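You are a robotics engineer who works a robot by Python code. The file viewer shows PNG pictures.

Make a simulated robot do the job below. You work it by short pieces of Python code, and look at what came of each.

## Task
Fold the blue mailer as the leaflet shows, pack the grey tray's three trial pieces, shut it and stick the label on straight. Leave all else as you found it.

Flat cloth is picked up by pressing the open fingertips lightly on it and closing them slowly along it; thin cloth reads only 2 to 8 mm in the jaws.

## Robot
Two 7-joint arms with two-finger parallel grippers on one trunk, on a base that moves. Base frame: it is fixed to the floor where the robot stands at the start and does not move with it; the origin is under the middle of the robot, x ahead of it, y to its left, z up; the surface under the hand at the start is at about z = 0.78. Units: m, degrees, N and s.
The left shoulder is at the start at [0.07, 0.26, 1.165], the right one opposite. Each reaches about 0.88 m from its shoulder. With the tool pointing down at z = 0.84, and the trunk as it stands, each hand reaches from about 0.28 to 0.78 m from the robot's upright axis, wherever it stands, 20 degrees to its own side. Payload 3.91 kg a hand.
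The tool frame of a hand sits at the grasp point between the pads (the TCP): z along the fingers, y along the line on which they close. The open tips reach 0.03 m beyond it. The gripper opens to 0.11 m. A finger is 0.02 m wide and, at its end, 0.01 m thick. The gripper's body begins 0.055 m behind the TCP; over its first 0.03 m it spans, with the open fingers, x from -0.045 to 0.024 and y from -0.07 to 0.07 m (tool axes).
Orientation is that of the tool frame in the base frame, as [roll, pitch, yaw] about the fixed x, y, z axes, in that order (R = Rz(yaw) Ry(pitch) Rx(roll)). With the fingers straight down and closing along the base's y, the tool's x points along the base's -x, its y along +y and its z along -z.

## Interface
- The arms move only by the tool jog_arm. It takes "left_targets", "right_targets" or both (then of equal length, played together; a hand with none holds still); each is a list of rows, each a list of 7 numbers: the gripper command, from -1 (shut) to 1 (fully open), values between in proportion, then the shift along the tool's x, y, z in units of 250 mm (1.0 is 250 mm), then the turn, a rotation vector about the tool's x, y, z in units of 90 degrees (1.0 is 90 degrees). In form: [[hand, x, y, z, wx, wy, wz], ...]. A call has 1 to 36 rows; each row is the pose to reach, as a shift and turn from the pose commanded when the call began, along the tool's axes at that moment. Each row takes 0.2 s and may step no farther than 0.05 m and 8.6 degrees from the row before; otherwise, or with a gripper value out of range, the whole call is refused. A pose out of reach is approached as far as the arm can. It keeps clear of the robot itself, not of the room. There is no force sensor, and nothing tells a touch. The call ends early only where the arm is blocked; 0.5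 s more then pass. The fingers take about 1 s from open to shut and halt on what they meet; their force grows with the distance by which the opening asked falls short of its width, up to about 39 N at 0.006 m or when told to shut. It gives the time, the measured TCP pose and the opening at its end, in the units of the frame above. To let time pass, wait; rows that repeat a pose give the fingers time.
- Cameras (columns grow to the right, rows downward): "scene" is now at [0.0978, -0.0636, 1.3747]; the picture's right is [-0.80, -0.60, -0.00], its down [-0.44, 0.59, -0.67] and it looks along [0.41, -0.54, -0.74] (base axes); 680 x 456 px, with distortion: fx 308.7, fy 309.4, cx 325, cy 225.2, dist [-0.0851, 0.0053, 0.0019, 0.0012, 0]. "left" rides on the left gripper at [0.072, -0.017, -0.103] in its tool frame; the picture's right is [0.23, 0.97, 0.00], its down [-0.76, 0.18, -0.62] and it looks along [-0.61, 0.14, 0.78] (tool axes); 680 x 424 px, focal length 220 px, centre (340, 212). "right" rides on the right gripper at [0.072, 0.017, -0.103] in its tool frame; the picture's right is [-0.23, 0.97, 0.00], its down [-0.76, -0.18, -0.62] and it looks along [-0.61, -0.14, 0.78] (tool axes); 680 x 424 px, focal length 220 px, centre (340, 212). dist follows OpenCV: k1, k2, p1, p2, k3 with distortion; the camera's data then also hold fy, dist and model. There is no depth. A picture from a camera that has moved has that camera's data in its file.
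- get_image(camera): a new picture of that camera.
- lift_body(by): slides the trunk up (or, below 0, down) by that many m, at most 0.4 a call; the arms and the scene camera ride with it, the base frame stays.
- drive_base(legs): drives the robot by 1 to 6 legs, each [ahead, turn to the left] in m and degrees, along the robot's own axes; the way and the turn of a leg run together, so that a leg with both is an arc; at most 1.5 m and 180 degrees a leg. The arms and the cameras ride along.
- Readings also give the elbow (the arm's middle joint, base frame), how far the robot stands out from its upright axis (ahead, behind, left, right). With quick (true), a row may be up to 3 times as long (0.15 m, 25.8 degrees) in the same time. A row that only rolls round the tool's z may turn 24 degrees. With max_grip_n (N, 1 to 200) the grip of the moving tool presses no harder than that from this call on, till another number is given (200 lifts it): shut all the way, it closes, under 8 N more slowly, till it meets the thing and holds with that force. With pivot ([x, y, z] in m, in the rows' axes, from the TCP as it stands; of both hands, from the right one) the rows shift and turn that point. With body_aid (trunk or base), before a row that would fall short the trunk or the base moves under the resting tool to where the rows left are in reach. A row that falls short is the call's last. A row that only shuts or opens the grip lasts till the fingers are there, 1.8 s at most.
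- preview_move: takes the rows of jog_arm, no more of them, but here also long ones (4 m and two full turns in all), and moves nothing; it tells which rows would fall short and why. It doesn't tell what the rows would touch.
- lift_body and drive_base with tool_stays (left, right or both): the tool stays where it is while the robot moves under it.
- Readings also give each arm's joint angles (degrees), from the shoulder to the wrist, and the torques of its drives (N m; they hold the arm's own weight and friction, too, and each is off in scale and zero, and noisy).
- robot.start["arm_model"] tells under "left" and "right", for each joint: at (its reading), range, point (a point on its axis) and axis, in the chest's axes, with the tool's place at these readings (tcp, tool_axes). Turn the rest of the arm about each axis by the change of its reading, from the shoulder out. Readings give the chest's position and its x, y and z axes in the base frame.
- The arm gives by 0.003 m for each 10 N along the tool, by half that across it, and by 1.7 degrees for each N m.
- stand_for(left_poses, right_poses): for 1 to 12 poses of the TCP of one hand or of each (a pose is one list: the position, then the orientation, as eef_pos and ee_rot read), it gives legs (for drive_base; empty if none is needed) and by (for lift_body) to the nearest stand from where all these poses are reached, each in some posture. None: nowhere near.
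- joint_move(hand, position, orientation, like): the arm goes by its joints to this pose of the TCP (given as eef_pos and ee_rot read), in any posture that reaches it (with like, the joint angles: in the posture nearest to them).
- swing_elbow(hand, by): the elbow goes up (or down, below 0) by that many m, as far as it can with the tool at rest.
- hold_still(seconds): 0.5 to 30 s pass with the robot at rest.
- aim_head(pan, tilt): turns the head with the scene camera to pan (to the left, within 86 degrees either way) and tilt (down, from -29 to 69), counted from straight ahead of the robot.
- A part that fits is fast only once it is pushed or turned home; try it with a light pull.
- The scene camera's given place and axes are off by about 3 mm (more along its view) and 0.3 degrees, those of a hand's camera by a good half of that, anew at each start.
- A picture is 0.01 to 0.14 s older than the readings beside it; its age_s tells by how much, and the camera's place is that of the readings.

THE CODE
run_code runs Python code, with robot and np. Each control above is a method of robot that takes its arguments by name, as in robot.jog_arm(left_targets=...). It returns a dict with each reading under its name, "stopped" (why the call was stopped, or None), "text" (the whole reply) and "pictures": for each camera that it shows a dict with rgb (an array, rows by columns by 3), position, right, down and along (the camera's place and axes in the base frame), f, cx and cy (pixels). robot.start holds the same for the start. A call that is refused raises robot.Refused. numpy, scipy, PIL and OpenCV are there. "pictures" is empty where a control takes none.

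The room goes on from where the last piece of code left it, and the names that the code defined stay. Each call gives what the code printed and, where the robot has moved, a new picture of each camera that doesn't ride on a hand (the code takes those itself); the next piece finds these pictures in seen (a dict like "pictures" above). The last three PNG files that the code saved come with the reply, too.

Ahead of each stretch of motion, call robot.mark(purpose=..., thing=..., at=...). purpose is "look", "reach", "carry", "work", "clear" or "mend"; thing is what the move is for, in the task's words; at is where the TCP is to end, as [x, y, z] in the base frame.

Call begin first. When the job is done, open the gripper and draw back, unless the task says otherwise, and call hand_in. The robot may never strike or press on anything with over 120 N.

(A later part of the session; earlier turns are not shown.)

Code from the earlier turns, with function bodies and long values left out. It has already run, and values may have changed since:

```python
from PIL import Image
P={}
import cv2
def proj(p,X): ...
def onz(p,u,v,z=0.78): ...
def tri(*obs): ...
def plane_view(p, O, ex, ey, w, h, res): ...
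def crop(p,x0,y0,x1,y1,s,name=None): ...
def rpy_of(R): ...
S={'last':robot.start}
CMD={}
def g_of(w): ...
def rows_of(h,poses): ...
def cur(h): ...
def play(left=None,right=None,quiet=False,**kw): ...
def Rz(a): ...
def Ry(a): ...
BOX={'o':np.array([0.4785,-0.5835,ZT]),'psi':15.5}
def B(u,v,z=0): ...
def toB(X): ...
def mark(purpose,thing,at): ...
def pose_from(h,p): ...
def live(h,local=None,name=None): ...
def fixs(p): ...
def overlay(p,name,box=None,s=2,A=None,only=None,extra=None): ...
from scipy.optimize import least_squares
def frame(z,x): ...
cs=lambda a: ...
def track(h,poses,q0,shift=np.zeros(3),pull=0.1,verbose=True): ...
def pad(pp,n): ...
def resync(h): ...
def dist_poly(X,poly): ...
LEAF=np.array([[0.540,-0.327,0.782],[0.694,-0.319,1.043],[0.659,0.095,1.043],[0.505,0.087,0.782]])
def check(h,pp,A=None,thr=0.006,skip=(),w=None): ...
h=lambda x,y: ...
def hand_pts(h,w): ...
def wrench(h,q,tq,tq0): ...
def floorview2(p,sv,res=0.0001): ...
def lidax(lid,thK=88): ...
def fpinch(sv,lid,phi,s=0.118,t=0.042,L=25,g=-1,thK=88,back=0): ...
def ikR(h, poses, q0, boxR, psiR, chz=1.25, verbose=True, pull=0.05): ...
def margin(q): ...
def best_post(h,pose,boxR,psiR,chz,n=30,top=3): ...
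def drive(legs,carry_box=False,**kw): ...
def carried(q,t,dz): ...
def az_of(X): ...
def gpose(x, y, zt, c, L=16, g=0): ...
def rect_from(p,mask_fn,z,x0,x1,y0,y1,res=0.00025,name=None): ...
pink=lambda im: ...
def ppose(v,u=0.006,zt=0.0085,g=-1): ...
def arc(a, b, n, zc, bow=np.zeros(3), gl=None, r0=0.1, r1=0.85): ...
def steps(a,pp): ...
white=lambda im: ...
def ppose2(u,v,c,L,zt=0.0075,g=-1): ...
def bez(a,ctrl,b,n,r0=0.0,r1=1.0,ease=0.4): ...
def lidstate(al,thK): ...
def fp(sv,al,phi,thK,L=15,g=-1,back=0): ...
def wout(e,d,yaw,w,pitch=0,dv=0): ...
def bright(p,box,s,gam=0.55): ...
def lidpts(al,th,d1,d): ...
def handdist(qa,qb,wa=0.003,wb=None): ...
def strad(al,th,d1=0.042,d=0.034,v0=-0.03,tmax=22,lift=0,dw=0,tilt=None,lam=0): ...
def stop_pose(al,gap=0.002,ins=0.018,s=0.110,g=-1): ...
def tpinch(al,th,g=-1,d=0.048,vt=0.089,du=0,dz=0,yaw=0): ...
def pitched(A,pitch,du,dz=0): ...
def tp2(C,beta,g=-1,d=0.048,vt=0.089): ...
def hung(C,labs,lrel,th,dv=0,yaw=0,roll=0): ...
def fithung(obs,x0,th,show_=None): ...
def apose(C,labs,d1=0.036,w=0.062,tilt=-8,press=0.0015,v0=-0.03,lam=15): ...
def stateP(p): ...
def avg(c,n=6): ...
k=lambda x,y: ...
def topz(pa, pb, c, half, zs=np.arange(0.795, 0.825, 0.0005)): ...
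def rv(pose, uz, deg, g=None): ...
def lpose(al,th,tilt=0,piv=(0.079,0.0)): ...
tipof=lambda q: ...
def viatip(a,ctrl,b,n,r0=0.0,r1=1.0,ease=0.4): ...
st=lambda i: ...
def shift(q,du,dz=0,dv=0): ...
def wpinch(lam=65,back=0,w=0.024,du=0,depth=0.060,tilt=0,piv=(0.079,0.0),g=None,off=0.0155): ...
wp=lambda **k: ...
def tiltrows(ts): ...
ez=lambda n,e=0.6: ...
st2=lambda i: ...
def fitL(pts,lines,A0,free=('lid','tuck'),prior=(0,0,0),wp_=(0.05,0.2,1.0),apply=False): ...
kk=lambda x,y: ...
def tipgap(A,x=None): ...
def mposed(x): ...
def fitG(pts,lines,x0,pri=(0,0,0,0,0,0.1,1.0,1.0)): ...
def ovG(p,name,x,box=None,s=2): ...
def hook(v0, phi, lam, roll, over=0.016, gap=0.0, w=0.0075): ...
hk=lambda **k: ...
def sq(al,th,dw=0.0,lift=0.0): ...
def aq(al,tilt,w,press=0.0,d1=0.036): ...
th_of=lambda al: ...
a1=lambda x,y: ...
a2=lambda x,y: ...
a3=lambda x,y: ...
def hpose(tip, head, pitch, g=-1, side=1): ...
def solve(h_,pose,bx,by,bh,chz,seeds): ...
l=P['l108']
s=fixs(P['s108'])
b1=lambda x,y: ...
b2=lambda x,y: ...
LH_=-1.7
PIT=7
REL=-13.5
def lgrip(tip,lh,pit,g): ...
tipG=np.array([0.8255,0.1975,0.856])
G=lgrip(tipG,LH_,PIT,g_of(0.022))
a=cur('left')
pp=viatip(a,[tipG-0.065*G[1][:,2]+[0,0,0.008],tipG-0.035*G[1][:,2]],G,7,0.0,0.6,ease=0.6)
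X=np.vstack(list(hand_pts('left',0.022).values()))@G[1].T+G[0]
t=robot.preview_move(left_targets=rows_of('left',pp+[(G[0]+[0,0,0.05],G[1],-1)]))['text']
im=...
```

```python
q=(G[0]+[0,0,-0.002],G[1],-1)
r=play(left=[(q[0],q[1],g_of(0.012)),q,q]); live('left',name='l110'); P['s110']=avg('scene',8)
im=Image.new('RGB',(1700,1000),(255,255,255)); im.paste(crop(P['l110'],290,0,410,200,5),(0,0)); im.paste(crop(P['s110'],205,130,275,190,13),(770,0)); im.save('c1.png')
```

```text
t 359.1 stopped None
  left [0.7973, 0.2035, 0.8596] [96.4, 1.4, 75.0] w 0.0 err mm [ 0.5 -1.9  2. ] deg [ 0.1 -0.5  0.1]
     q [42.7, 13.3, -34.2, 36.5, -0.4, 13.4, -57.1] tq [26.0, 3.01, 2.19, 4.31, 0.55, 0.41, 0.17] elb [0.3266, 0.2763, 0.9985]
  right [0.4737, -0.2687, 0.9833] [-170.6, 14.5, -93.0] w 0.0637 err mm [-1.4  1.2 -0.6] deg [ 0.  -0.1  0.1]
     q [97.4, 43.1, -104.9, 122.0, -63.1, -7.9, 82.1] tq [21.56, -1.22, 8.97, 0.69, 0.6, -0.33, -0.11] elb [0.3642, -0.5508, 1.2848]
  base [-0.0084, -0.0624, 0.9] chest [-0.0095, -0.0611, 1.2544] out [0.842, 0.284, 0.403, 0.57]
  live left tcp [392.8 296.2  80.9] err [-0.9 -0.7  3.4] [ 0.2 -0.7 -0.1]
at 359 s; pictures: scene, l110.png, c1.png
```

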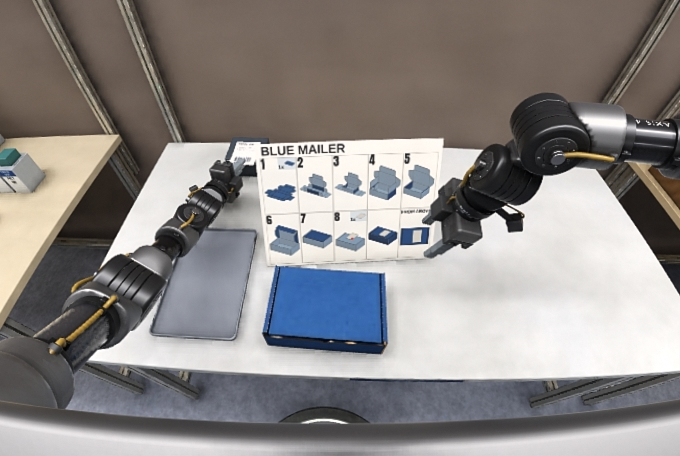

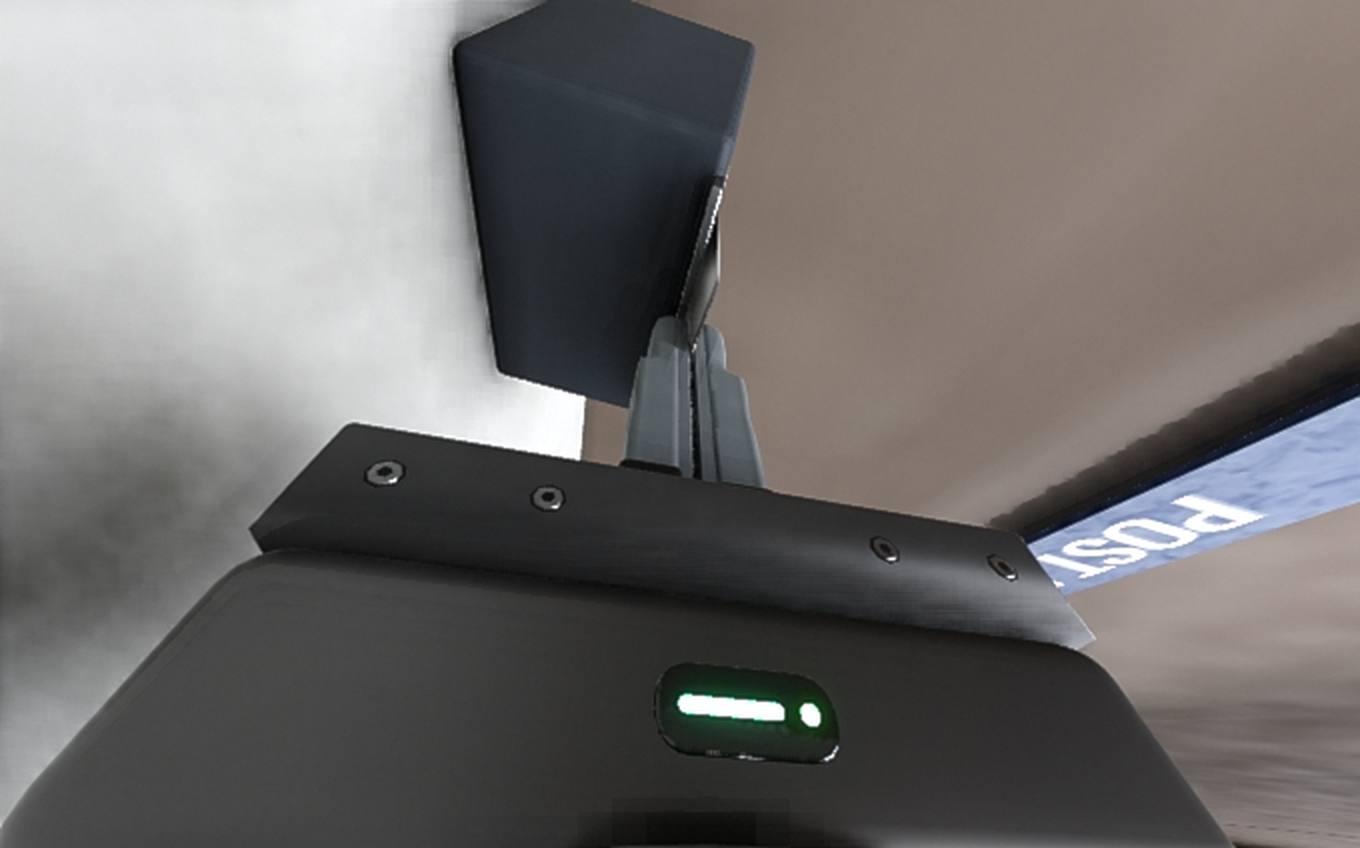

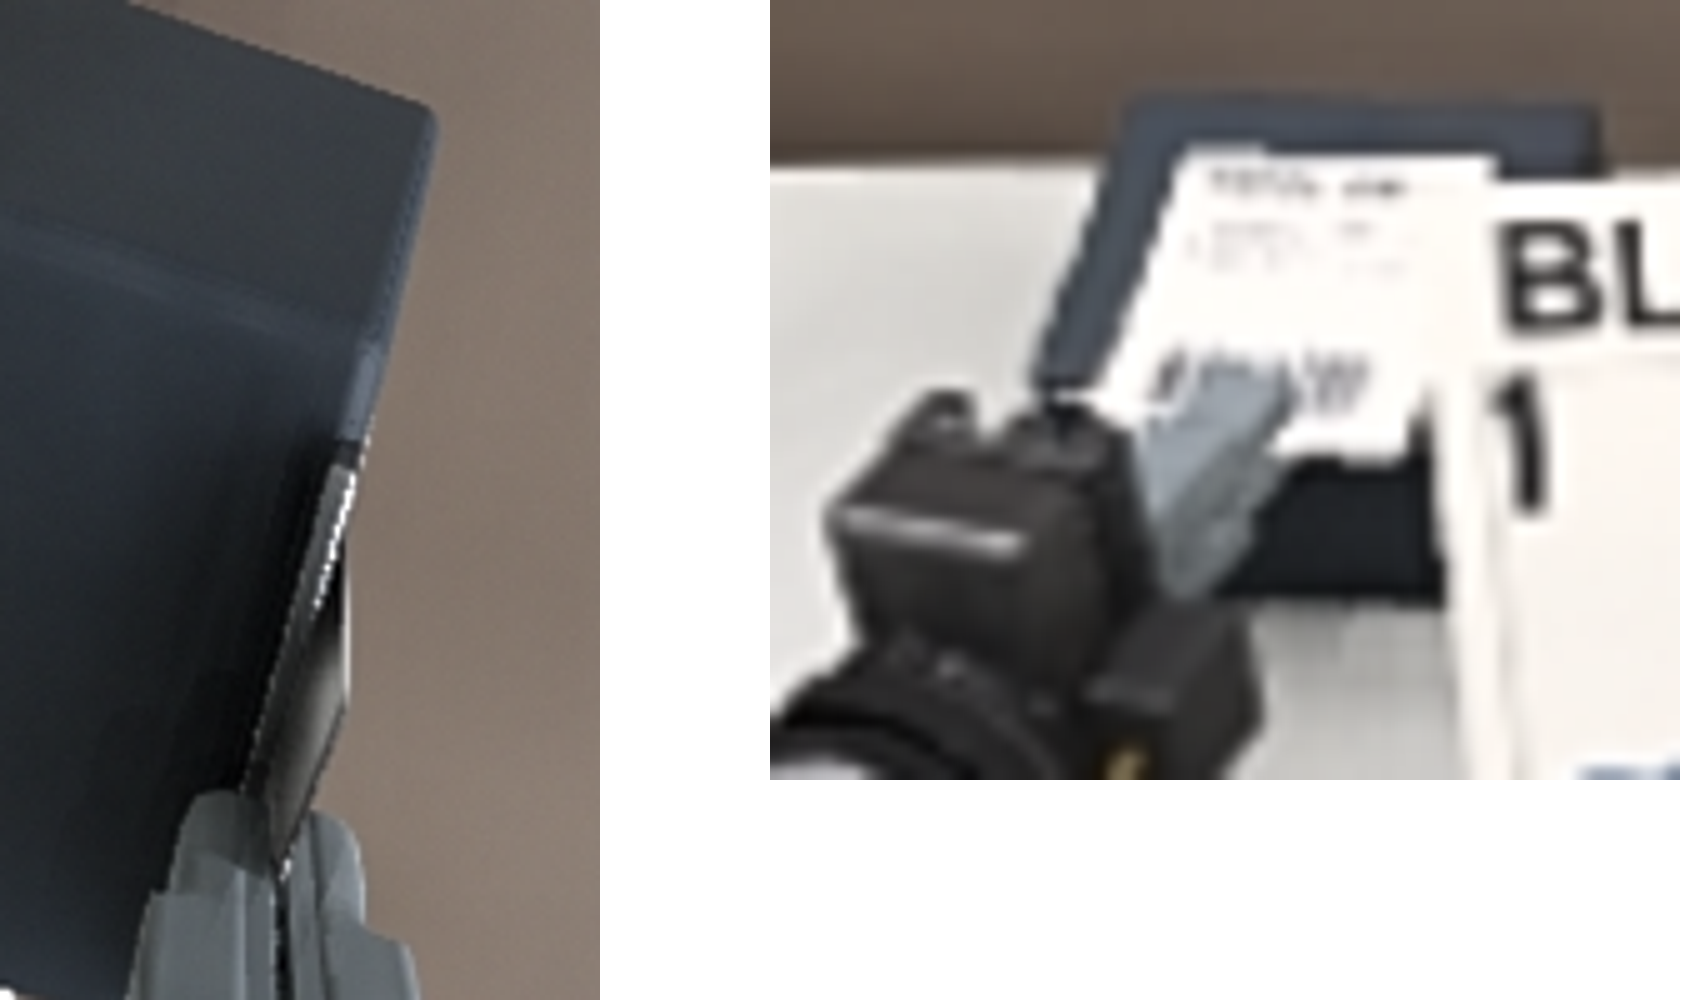

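```python
a=cur('left')
pp=[(a[0]+[dx,0,dz],a[1],-1) for dx,dz in ((0.0003,0.006),(0.001,0.013),(0.002,0.020),(0.003,0.026))]
mark('work','label: peel it off its dispenser',pp[-1][0])
r=play(left=pp); live('left',name='l111'); P['s111']=avg('scene',8)
im=Image.new('RGB',(1700,1000),(255,255,255)); im.paste(crop(P['l111'],290,0,410,200,5),(0,0)); im.paste(crop(P['s111'],205,120,275,190,13),(770,0)); im.save('c1.png')
```

```text
t 360.4 stopped None
  left [0.7992, 0.2032, 0.8831] [96.7, 1.5, 74.9] w 0.0 err mm [-0.6 -2.2 -0.5] deg [ 0.1 -0.1  0. ]
     q [41.8, 15.5, -33.9, 44.2, -1.5, 7.2, -56.1] tq [29.25, 3.16, 3.75, 6.1, 0.84, 1.43, 0.12] elb [0.3215, 0.2882, 0.9948]
  right [0.4741, -0.2686, 0.9832] [-170.6, 14.5, -93.0] w 0.0637 err mm [-1.   1.3 -0.7] deg [ 0.  -0.1  0.1]
     q [97.4, 43.1, -104.9, 122.1, -63.1, -7.9, 82.1] tq [21.88, -0.85, 8.68, 0.56, 0.52, -0.38, -0.17] elb [0.3642, -0.5508, 1.2848]
  base [-0.0084, -0.0624, 0.9] chest [-0.009, -0.061, 1.2544] out [0.844, 0.284, 0.419, 0.57]
  live left tcp [396.2 295.2 103.4] err [-0.6 -1.9 -0.1] [ 0.  -0.2  0.1]
at 360 s; pictures: scene, l111.png, c1.png
```

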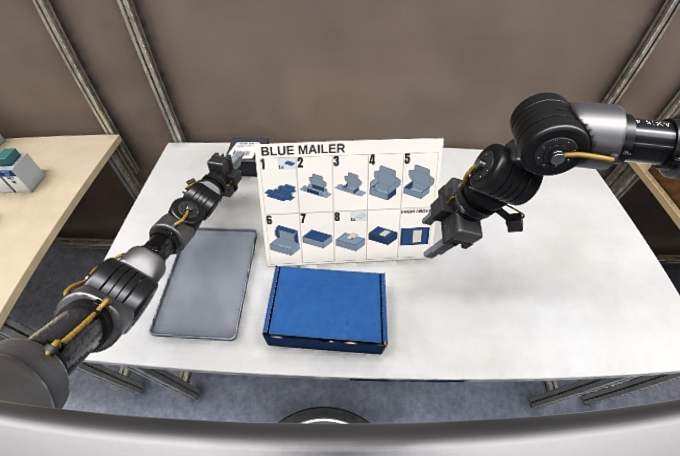

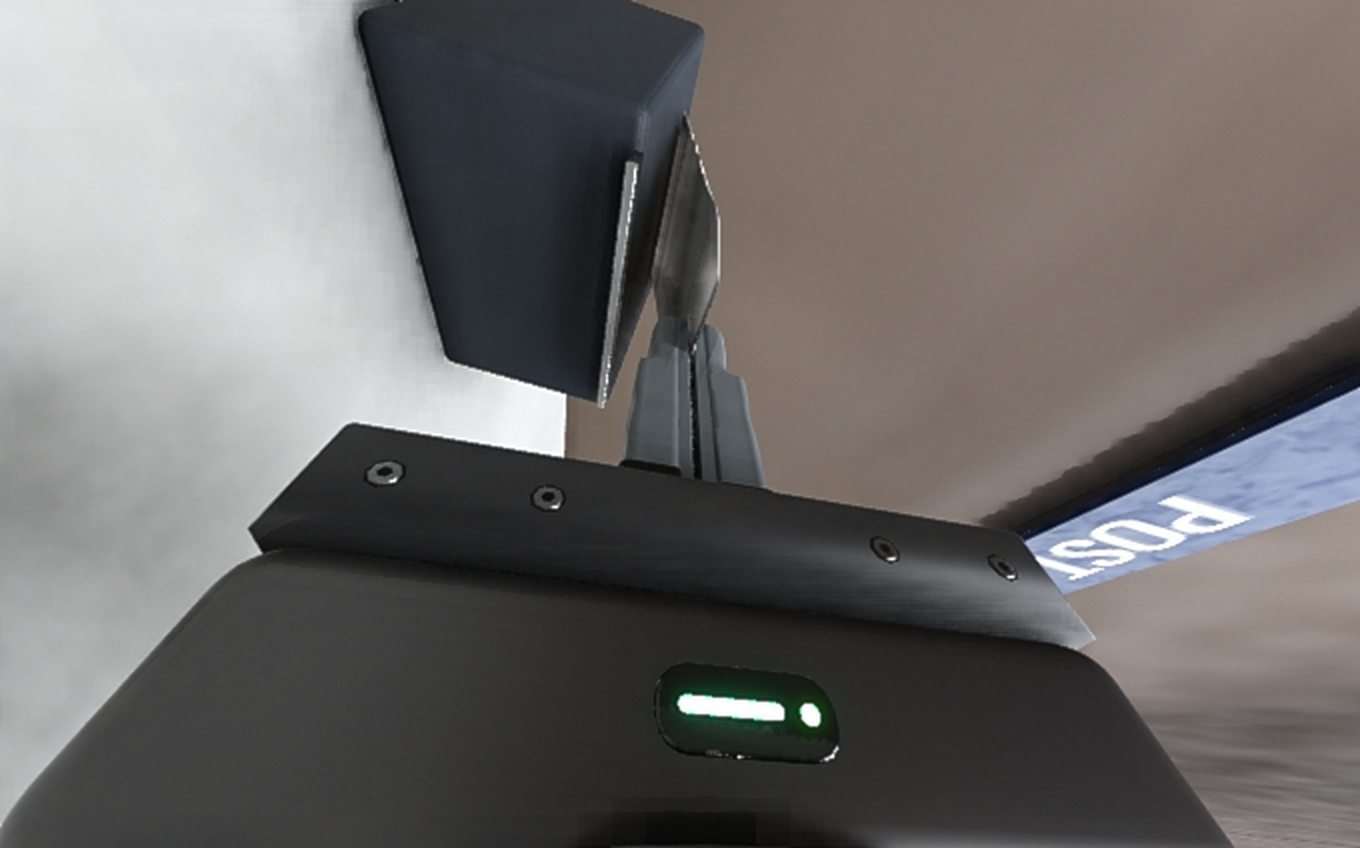

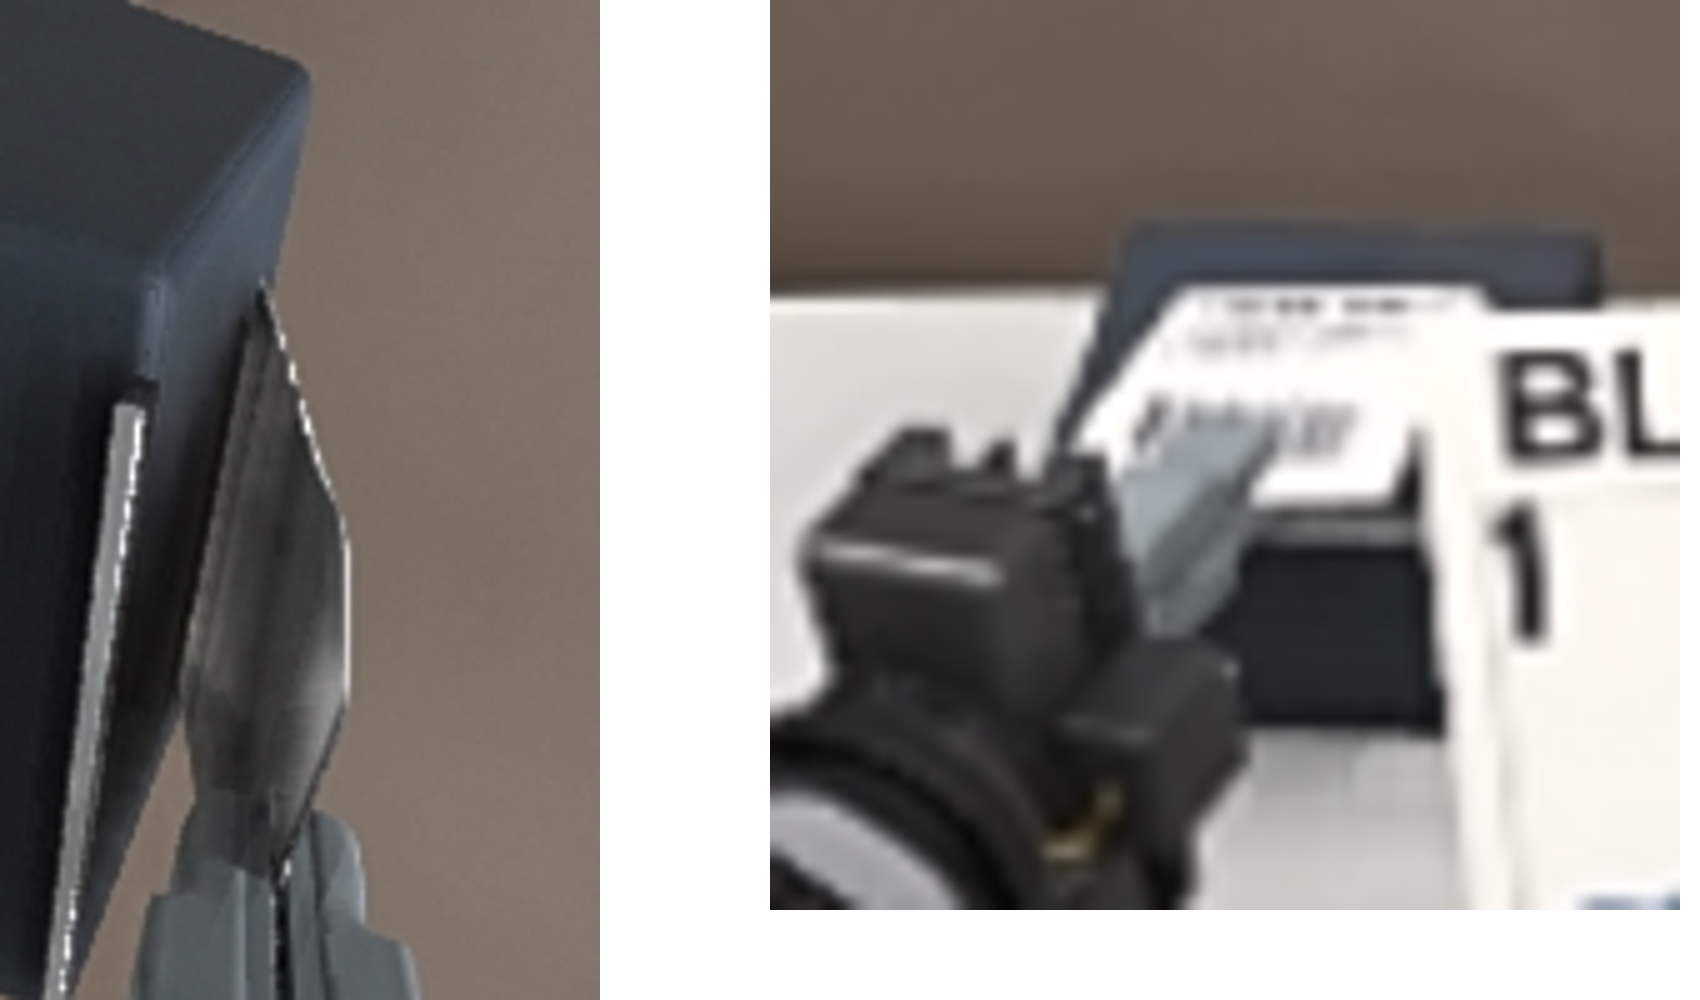

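```python
a=cur('left')
pp=[(a[0]+[dx,0,dz],a[1],-1) for dx,dz in ((0.003,0.010),(0.006,0.024),(0.006,0.040),(0.002,0.055),(-0.006,0.066))]
r=play(left=pp); live('left',name='l112'); P['s112']=avg('scene',8)
im=Image.new('RGB',(1700,1000),(255,255,255)); im.paste(crop(P['l112'],270,0,410,200,5),(0,0)); im.paste(crop(P['s112'],195,105,265,175,13),(770,0)); im.save('c1.png')
```

```text
t 362.0 stopped None
  left [0.7933, 0.2039, 0.9521] [96.6, 1.6, 75.0] w 0.0 err mm [-0.5 -1.5  2.5] deg [-0.  -0.2  0.1]
     q [40.3, 20.7, -32.4, 62.0, -4.5, -6.4, -53.1] tq [28.99, 4.51, 5.26, 6.33, 0.98, 1.3, 0.04] elb [0.3057, 0.3202, 0.9955]
  right [0.4741, -0.2686, 0.9831] [-170.6, 14.5, -93.0] w 0.0637 err mm [-1.   1.3 -0.8] deg [ 0.  -0.1  0.1]
     q [97.4, 43.1, -104.9, 122.1, -63.1, -7.9, 82.1] tq [22.64, -1.07, 7.99, 0.87, 0.48, -0.34, -0.15] elb [0.3642, -0.5508, 1.2848]
  base [-0.0084, -0.0624, 0.9] chest [-0.0089, -0.061, 1.2544] out [0.838, 0.284, 0.456, 0.57]
  live left tcp [390.7 295.6 172.2] err [-0.1 -1.1  2.6] [ 0.2 -0.2  0.1]
at 362 s; pictures: scene, l112.png, c1.png
```

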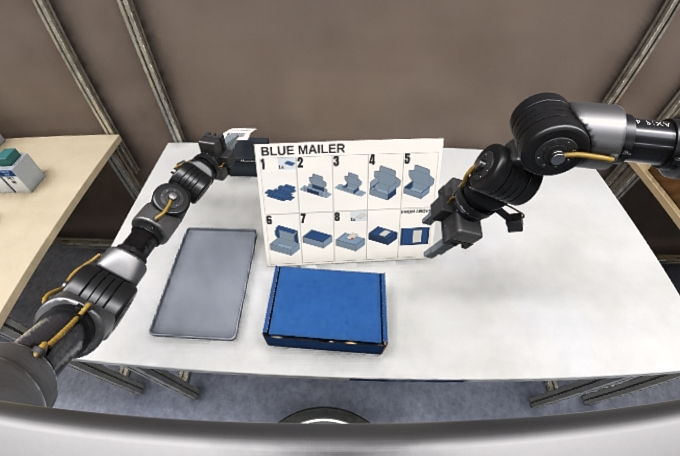

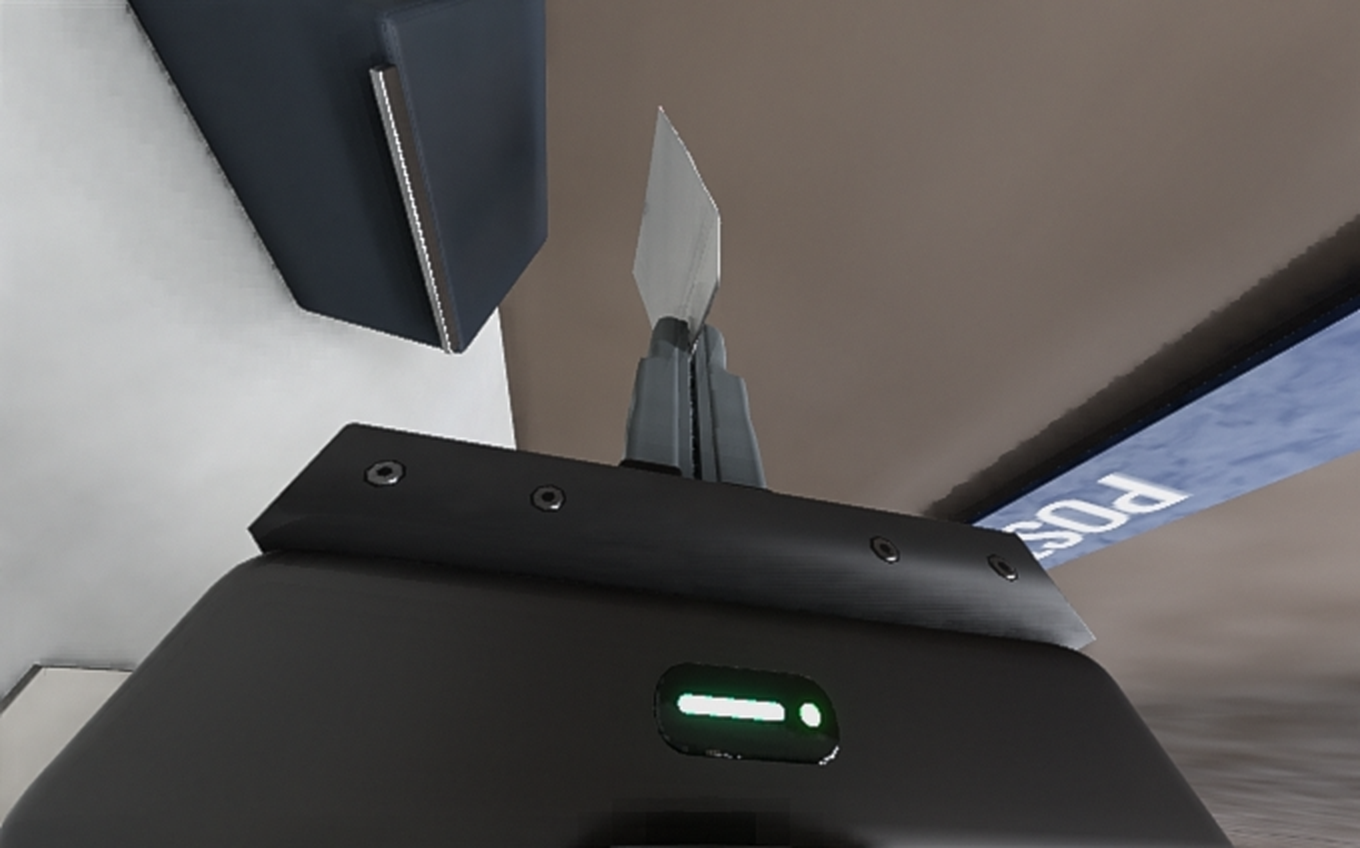

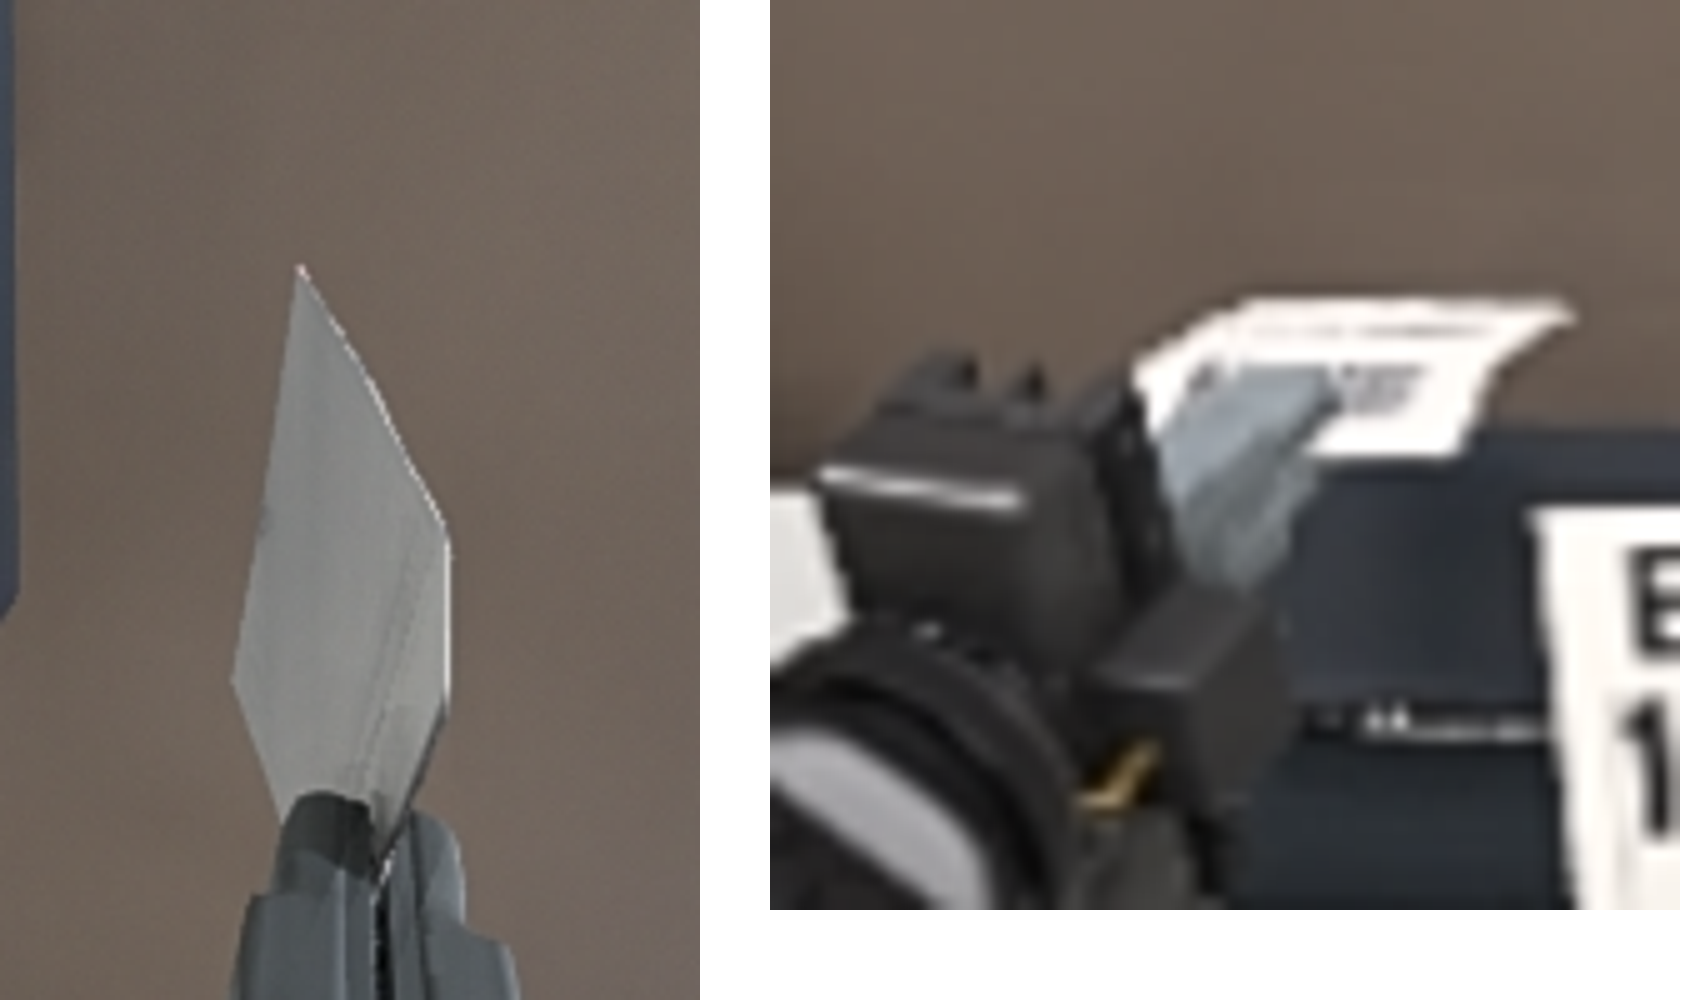

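```python
l=P['l112']; s=fixs(P['s112'])
c1=lambda x,y:(270+x/5-0.5,y/5-0.5); c2=lambda x,y:(195+(x-770)/13-0.5,105+y/13-0.5)
RLAB=hpose([0,0,0],REL,0)[1]     # tool axes in the label's axes (x along, y left, z up)
def labpts(pose,x):
    # x: near edge behind tip (mm), lateral (mm), yaw, bend1, bend2, L, W, first length
    p,R=pose[:2]; Rl=R@RLAB.T@Rz(x[2]); o=p+0.03*R[:,2]+Rl@np.array([-x[0],x[1],0])/1000
    L1=x[7]/1000; L2=(x[5]/1000-L1)/2; c=[np.zeros(3),np.array([L1,0,0])]
    for ang in (x[3],x[3]+x[4]): c.append(c[-1]+L2*np.array([np.cos(np.radians(ang)),0,-np.sin(np.radians(ang))]))
    return np.array([[o+Rl@(q+[0,sg*x[6]/2000,0]) for q in c] for sg in (1,-1)])
hp=pose_from('left',l)
obsL=[(l,0,0,*c1(450,702)),(l,0,1,*c1(450,538)),(l,0,3,*c1(301,263)),(l,1,3,*c1(232,682))]
obsS=[(s,1,0,*c2(1457,457)),(s,1,3,*c2(1578,315)),(s,1,1,*c2(1490,372)),(s,0,1,*c2(1135,370))]
def res(x):
    X=labpts(hp,x); o=[proj(p,X[i,j])-[u,v] for p,i,j,u,v in obsL]+[proj(p,X[i,j]+x[8:11]/1000)-[u,v] for p,i,j,u,v in obsS]
    a_,b_=proj(l,X[:,0]); d=(b_-a_)/np.linalg.norm(b_-a_); u,v=c1(380,870)
    return np.r_[np.concatenate(o),(u-a_[0])*d[1]-(v-a_[1])*d[0],(x[5]-119)*0.5,(x[6]-78)*0.5,x[8:11]*0.2,(x[0]-17)*0.15,(x[1]-2)*0.15,x[2]*0.2]
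s_=least_squares(res,[17,2,0,12,8,119,78,40,0,0,0]); XL=s_.x; print(np.round(XL,1),np.round(res(XL),1))
X=labpts(hp,XL); print(np.round(X,4)); print('tip',hp[0]+0.03*hp[1][:,2])
```

```text
[ 19.9   4.   -0.3  -5.1  43.2 119.   76.5  32.3   1.9  -4.    1.2] [-1.6 -0.4 -1.5 -0.2 -0.1 -0.8  0.   0.8 -0.4 -0.1 -0.1 -0.8 -0.3  0.6
  0.3  0.4 -1.   0.  -0.8  0.4 -0.8  0.2  0.4  0.3 -0.1]
[[[0.8041 0.2394 0.9511]
  [0.8361 0.2383 0.9473]
  [0.8794 0.2369 0.9459]
  [0.9101 0.2359 0.9153]]

 [[0.8015 0.1629 0.951 ]
  [0.8336 0.1619 0.9471]
  [0.8769 0.1604 0.9458]
  [0.9075 0.1595 0.9151]]]
tip [0.82239787 0.19646487 0.94867039]
at 362 s; pictures: none, as the robot has not moved
```

```python
l=avg('left'); bright(l,(305,45,375,180),9,0.8).save('c1.png')
def dpoly(uv,q):
    best=None
    for a_,b_ in zip(uv[:-1],uv[1:]):
        d=b_-a_; t=np.clip((q-a_)@d/(d@d),0,1); e=q-(a_+t*d); sg=np.sign(e[0]*d[1]-e[1]*d[0]); v=sg*np.linalg.norm(e)
        if best is None or abs(v)<abs(best): best=v
    return best
def res2(x):
    X=labpts(hp,x); ex=[dpoly(proj(l,X[0]),np.array(c1(*q))) for q in ((418,470),(380,390),(342,325))]+[dpoly(proj(l,X[1]),np.array(c1(*q))) for q in ((278,815),(256,748))]
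    return np.r_[res(x),np.array(ex)*1.5]
s_=least_squares(res2,[17,2,0,14,6,119,78,36,0,0,0]); XL=s_.x; print(np.round(XL,1),np.round(res2(XL),1))
X=labpts(hp,XL); print(np.round(X,4))
```

```text
[ 21.1   3.9  -1.2  12.7   6.4 118.   76.9  33.5   2.   -3.3   1. ] [-1.4 -0.3 -1.5 -0.5 -0.1 -0.7  0.   0.4 -0.8  0.3  0.5 -1.2 -0.3  0.7
  0.3  0.3 -1.3 -0.5 -0.5  0.4 -0.7  0.2  0.6  0.3 -0.2 -0.9  0.4  0.1
  0.1 -0.4]
[[[0.8035 0.2397 0.9512]
  [0.8367 0.2381 0.9472]
  [0.8765 0.2362 0.9331]
  [0.9145 0.2344 0.9146]]

 [[0.7998 0.1629 0.9512]
  [0.833  0.1613 0.9472]
  [0.8728 0.1594 0.9331]
  [0.9108 0.1576 0.9146]]]
at 362 s; pictures: c1.png
```

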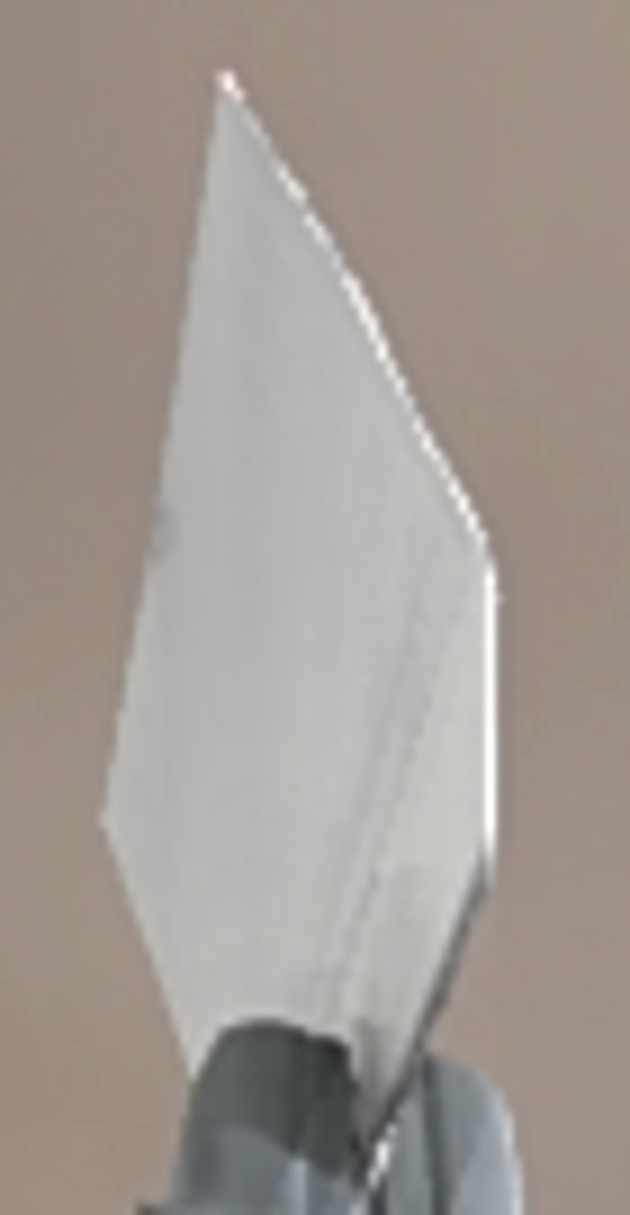

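```python
mark('carry','label: to the lid of the mailer',B(-0.07,-0.015,0.11))
r=drive([[-0.18,0]]); resync('left'); resync('right')
P['s113']=avg('scene',10); P['l113']=avg('left'); P['r113']=avg('right')
overlay(P['s113'],'c1.png',(255,190,395,300),9,only=['lid','F','K','oL','oR']); overlay(P['r113'],'c2.png',None,2,only=['lid','F','K','oL','oR'])
```

```text
t 363.9 stopped None
  left [0.611, 0.1966, 0.9524] [96.6, 1.5, 74.5] w 0.0 err mm [-2.6 -2.4  2.8] deg [ 0.1 -0.2  0.2]
     q [40.3, 20.7, -32.4, 61.9, -4.4, -6.4, -53.2] tq [27.54, 5.15, 5.57, 6.85, 0.98, 1.12, 0.18] elb [0.1299, 0.3186, 0.9976]
  right [0.2882, -0.275, 0.9848] [-170.5, 14.5, -93.5] w 0.0637 err mm [-1.8 -2.1  0.9] deg [ 0.  -0.2  0.1]
     q [97.4, 43.1, -104.9, 122.1, -63.1, -7.9, 82.1] tq [22.51, -1.39, 8.11, 0.49, 0.62, -0.47, -0.05] elb [0.1752, -0.5573, 1.2843]
  base [-0.1913, -0.0603, 0.3] chest [-0.1922, -0.0626, 1.2543] out [0.837, 0.284, 0.456, 0.57]
at 364 s; pictures: scene, c1.png, c2.png
```

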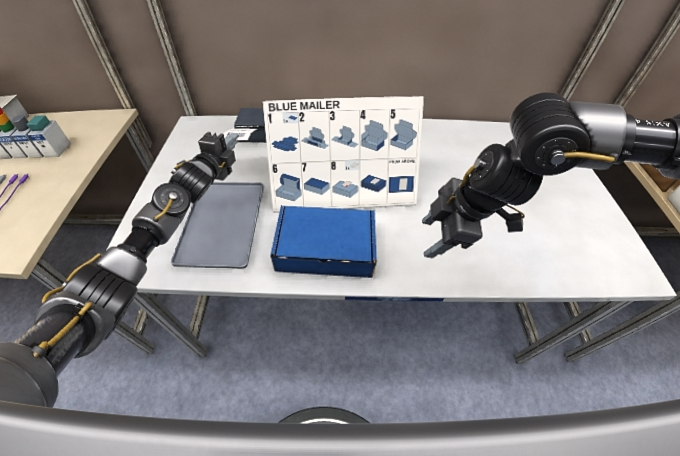

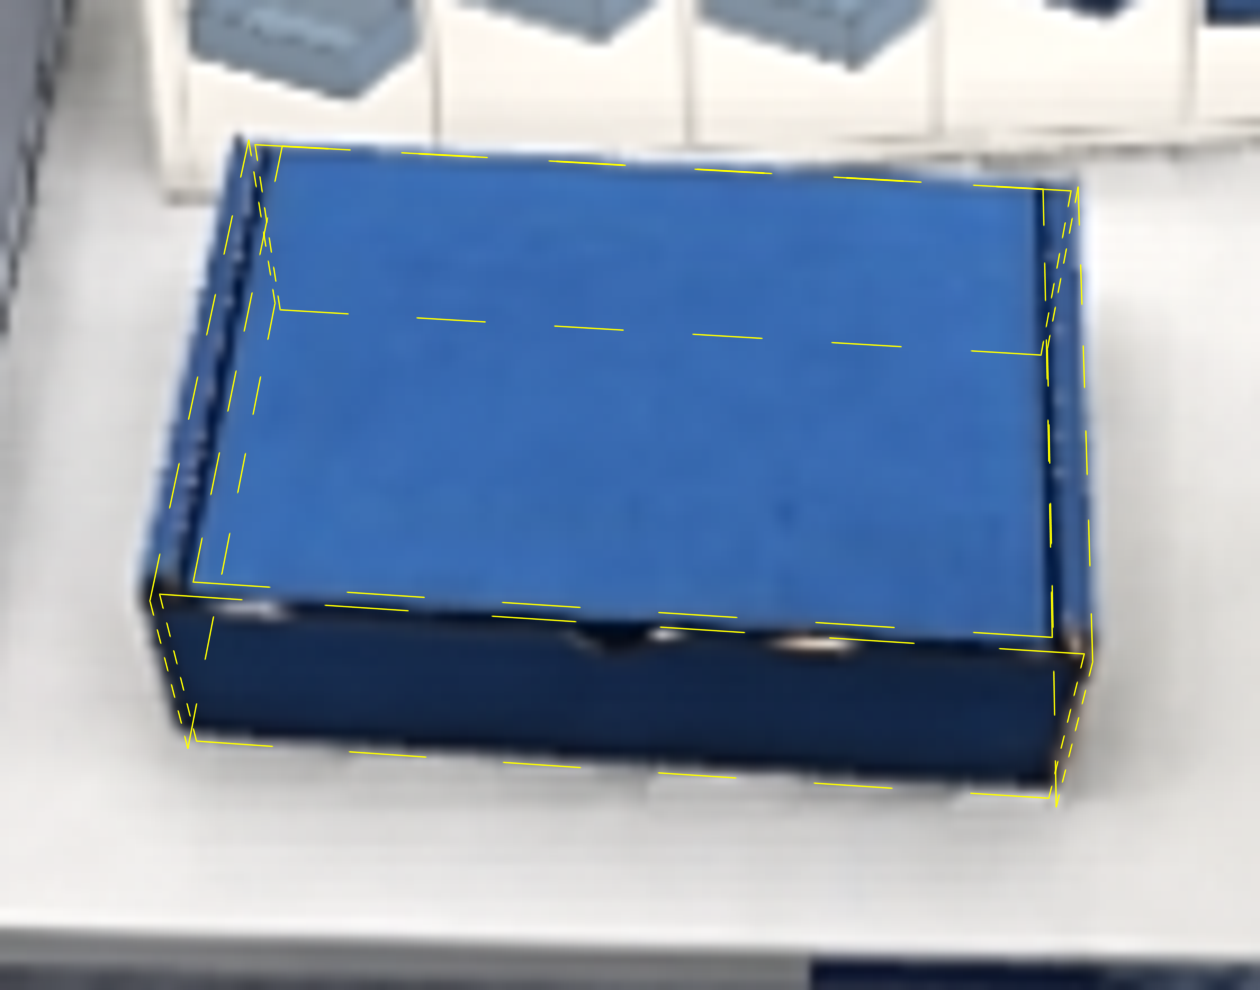

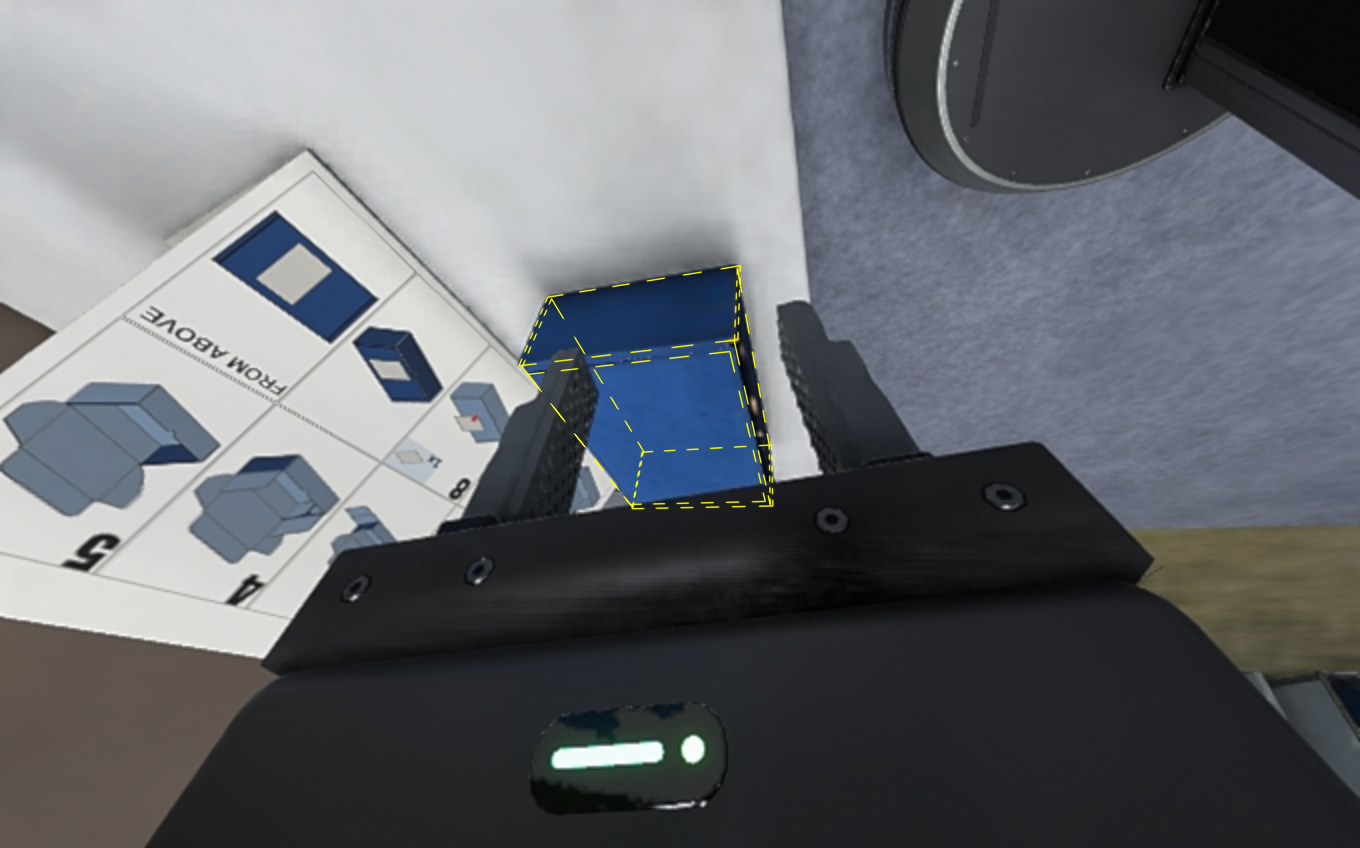

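```python
ex=LEAF[0]-LEAF[3]; ex/=np.linalg.norm(ex); ey=LEAF[3]-LEAF[2]; ey-=(ey@ex)*ex; ey/=np.linalg.norm(ey)
Lh=np.linalg.norm(LEAF[3]-LEAF[2]); Lw=np.linalg.norm(LEAF[0]-LEAF[3])
O=LEAF[2]+ex*(Lw-0.18)+ey*(Lh-0.145)
imgs=[plane_view(P[nm],O,ex,ey,0.19,0.15,0.00015) for nm in ('r113',)]
Image.fromarray(imgs[0]).save('c1.png')
a_=imgs[0].astype(int); sub=a_[:,620:]
blue=((sub[...,2]-sub[...,0])>25)|(sub.sum(-1)<200)
from scipy import ndimage as ni
lab,n=ni.label(ni.binary_opening(blue,iterations=4)); k_=np.argmax(np.bincount(lab.ravel())[1:])+1; m=lab==k_; f=ni.binary_fill_holes(m); hole=ni.binary_opening(f&~m,iterations=4)
for nm,mm in (('box',f),('label',hole)):
    print(nm,cv2.minAreaRect(np.argwhere(mm)[:,::-1].astype(np.float32)))
cb=np.argwhere(f).mean(0); cl=np.argwhere(hole).mean(0); rb=cv2.minAreaRect(np.argwhere(f)[:,::-1].astype(np.float32)); sc_=0.244/max(rb[1]); print('offset down,right (m)',(cl-cb)*sc_)
```

```text
box ((243.59860229492188, 523.02294921875), (477.344970703125, 301.0869445800781), 0.15278838574886322)
label ((282.0, 524.5), (233.0, 152.0), 90.0)
offset down,right (m) [0.00091949 0.01933327]
at 364 s; pictures: c1.png
```

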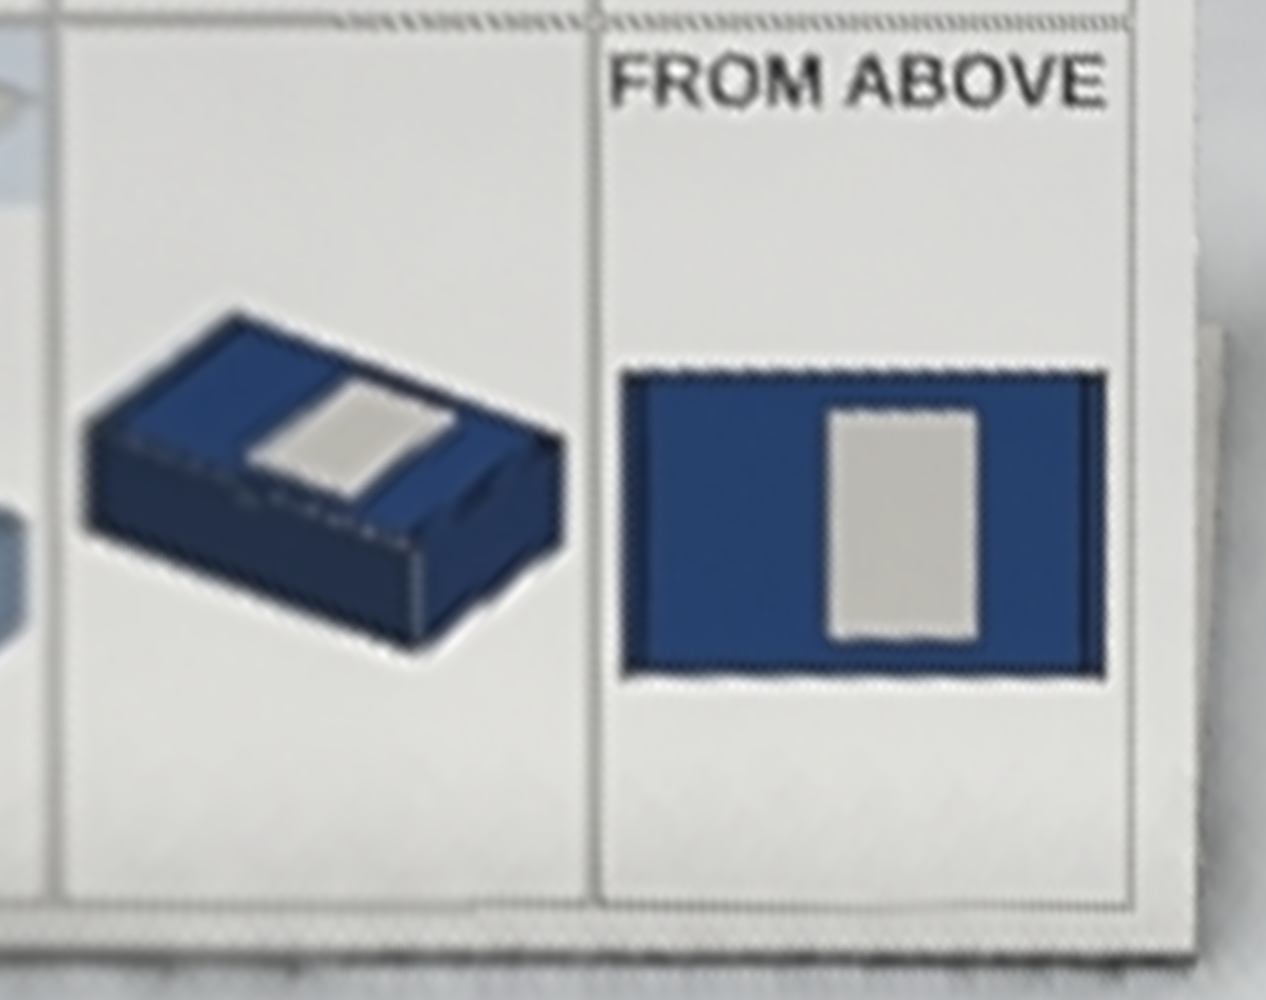

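```python
ZL=0.0785; UF,VC=0.0585,-0.0195
XLq=XL.copy(); XLq[2]=-0.7; XLq[0]=20; XLq[5]=119
def lplace(pit,far_u,far_z,x=None,vc=None,yaw=0.0,g=-1):
    x=XLq if x is None else x
    q=lgrip(np.zeros(3),BOX['psi']-x[2]+yaw,pit,g); X=labpts(q,x); far=X[:,3].mean(0)
    return q[0]+B(far_u,VC if vc is None else vc,far_z)-far,q[1],g
hovL=lplace(13,UF,ZL+0.014); print('tip',toB(tipof(hovL)),np.round([toB(p) for p in labpts(hovL,XLq).mean(0)],4))
a=cur('left')
LC=viatip(a,[np.array([0.42,0.205,0.96]),np.array([0.345,0.07,0.945])],hovL,15,0.3,1.0,ease=0.5)
print(steps(a,LC),[tuple(np.round(tipof(q)*1000).astype(int).tolist()) for q in LC])
def labmin(q):
    X=labpts(q,XLq); Y=np.vstack([np.linspace(X[0,j],X[1,j],6) for j in range(4)]); return dist_poly(Y,LEAF).min()
print('label-leaflet',round(min(labmin(q) for q in LC),3)); check('left',LC,None,thr=0.02)
def rpress(u,v,z,w=0.036,L=14,c=0):
    # jaws across the label; the tips' near edge at (u,v,z)
    cl,sl=cs(L); R=frame([sl,0,-cl],[cl,0,sl])@Rz(0); return B(u,v,z)-R@np.array([-0.009,0,0.029]),R,g_of(w)
hovR=rpress(0.025,-0.105,0.145); b=cur('right')
RC=viatip(b,[tipof(b)+[0.03,0.03,0.01]],hovR,14,0,1.0); print(steps(b,RC)); check('right',RC,None,thr=0.03)
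print('hands',min(handdist(q,p_,0.0) for q,p_ in zip(LC,pad(RC,15))))
ext=[rpress(0.04,VC,ZL),rpress(-0.045,VC,ZL)]
print(robot.preview_move(left_targets=rows_of('left',LC+[lplace(14,UF,ZL-0.03)]*2),right_targets=rows_of('right',pad(RC,15)+ext))['text'][:600])
o=track('left',LC[::3]+[hovL],S['last']['left_joint angles'],pull=0.02)
```

```text
tip [-0.02940445 -0.02326508  0.13677768] [[-0.0489 -0.0194  0.1413]
 [-0.0163 -0.0194  0.1337]
 [ 0.0223 -0.0194  0.1152]
 [ 0.0585 -0.0195  0.0925]]
(np.float64(0.039), np.float64(0.6)) [(620, 189, 950), (597, 189, 951), (568, 188, 952), (537, 183, 953), (503, 175, 953), (468, 161, 952), (436, 140, 950), (408, 113, 947), (387, 82, 943), (371, 49, 939), (361, 16, 934), (355, -15, 929), (353, -43, 924), (352, -67, 920), (352, -85, 917)]
label-leaflet 0.038
(np.float64(0.014), np.float64(6.7))
hands 0.06429168944788764
every row is in reach
    [ 37  23 -32  68  -4  -9 -53] 0.0
    [ 25  29 -31  91   0 -19 -52] 0.0
    [ 12  29 -32 111   9 -30 -60] 0.0
    [  5  17 -40 118  23 -35 -80] 0.0
    [  4   4 -47 113  33 -34 -95] 0.0
    [  5  -1 -50 108  37 -33 -98] 0.0
at 364 s; pictures: scene
```

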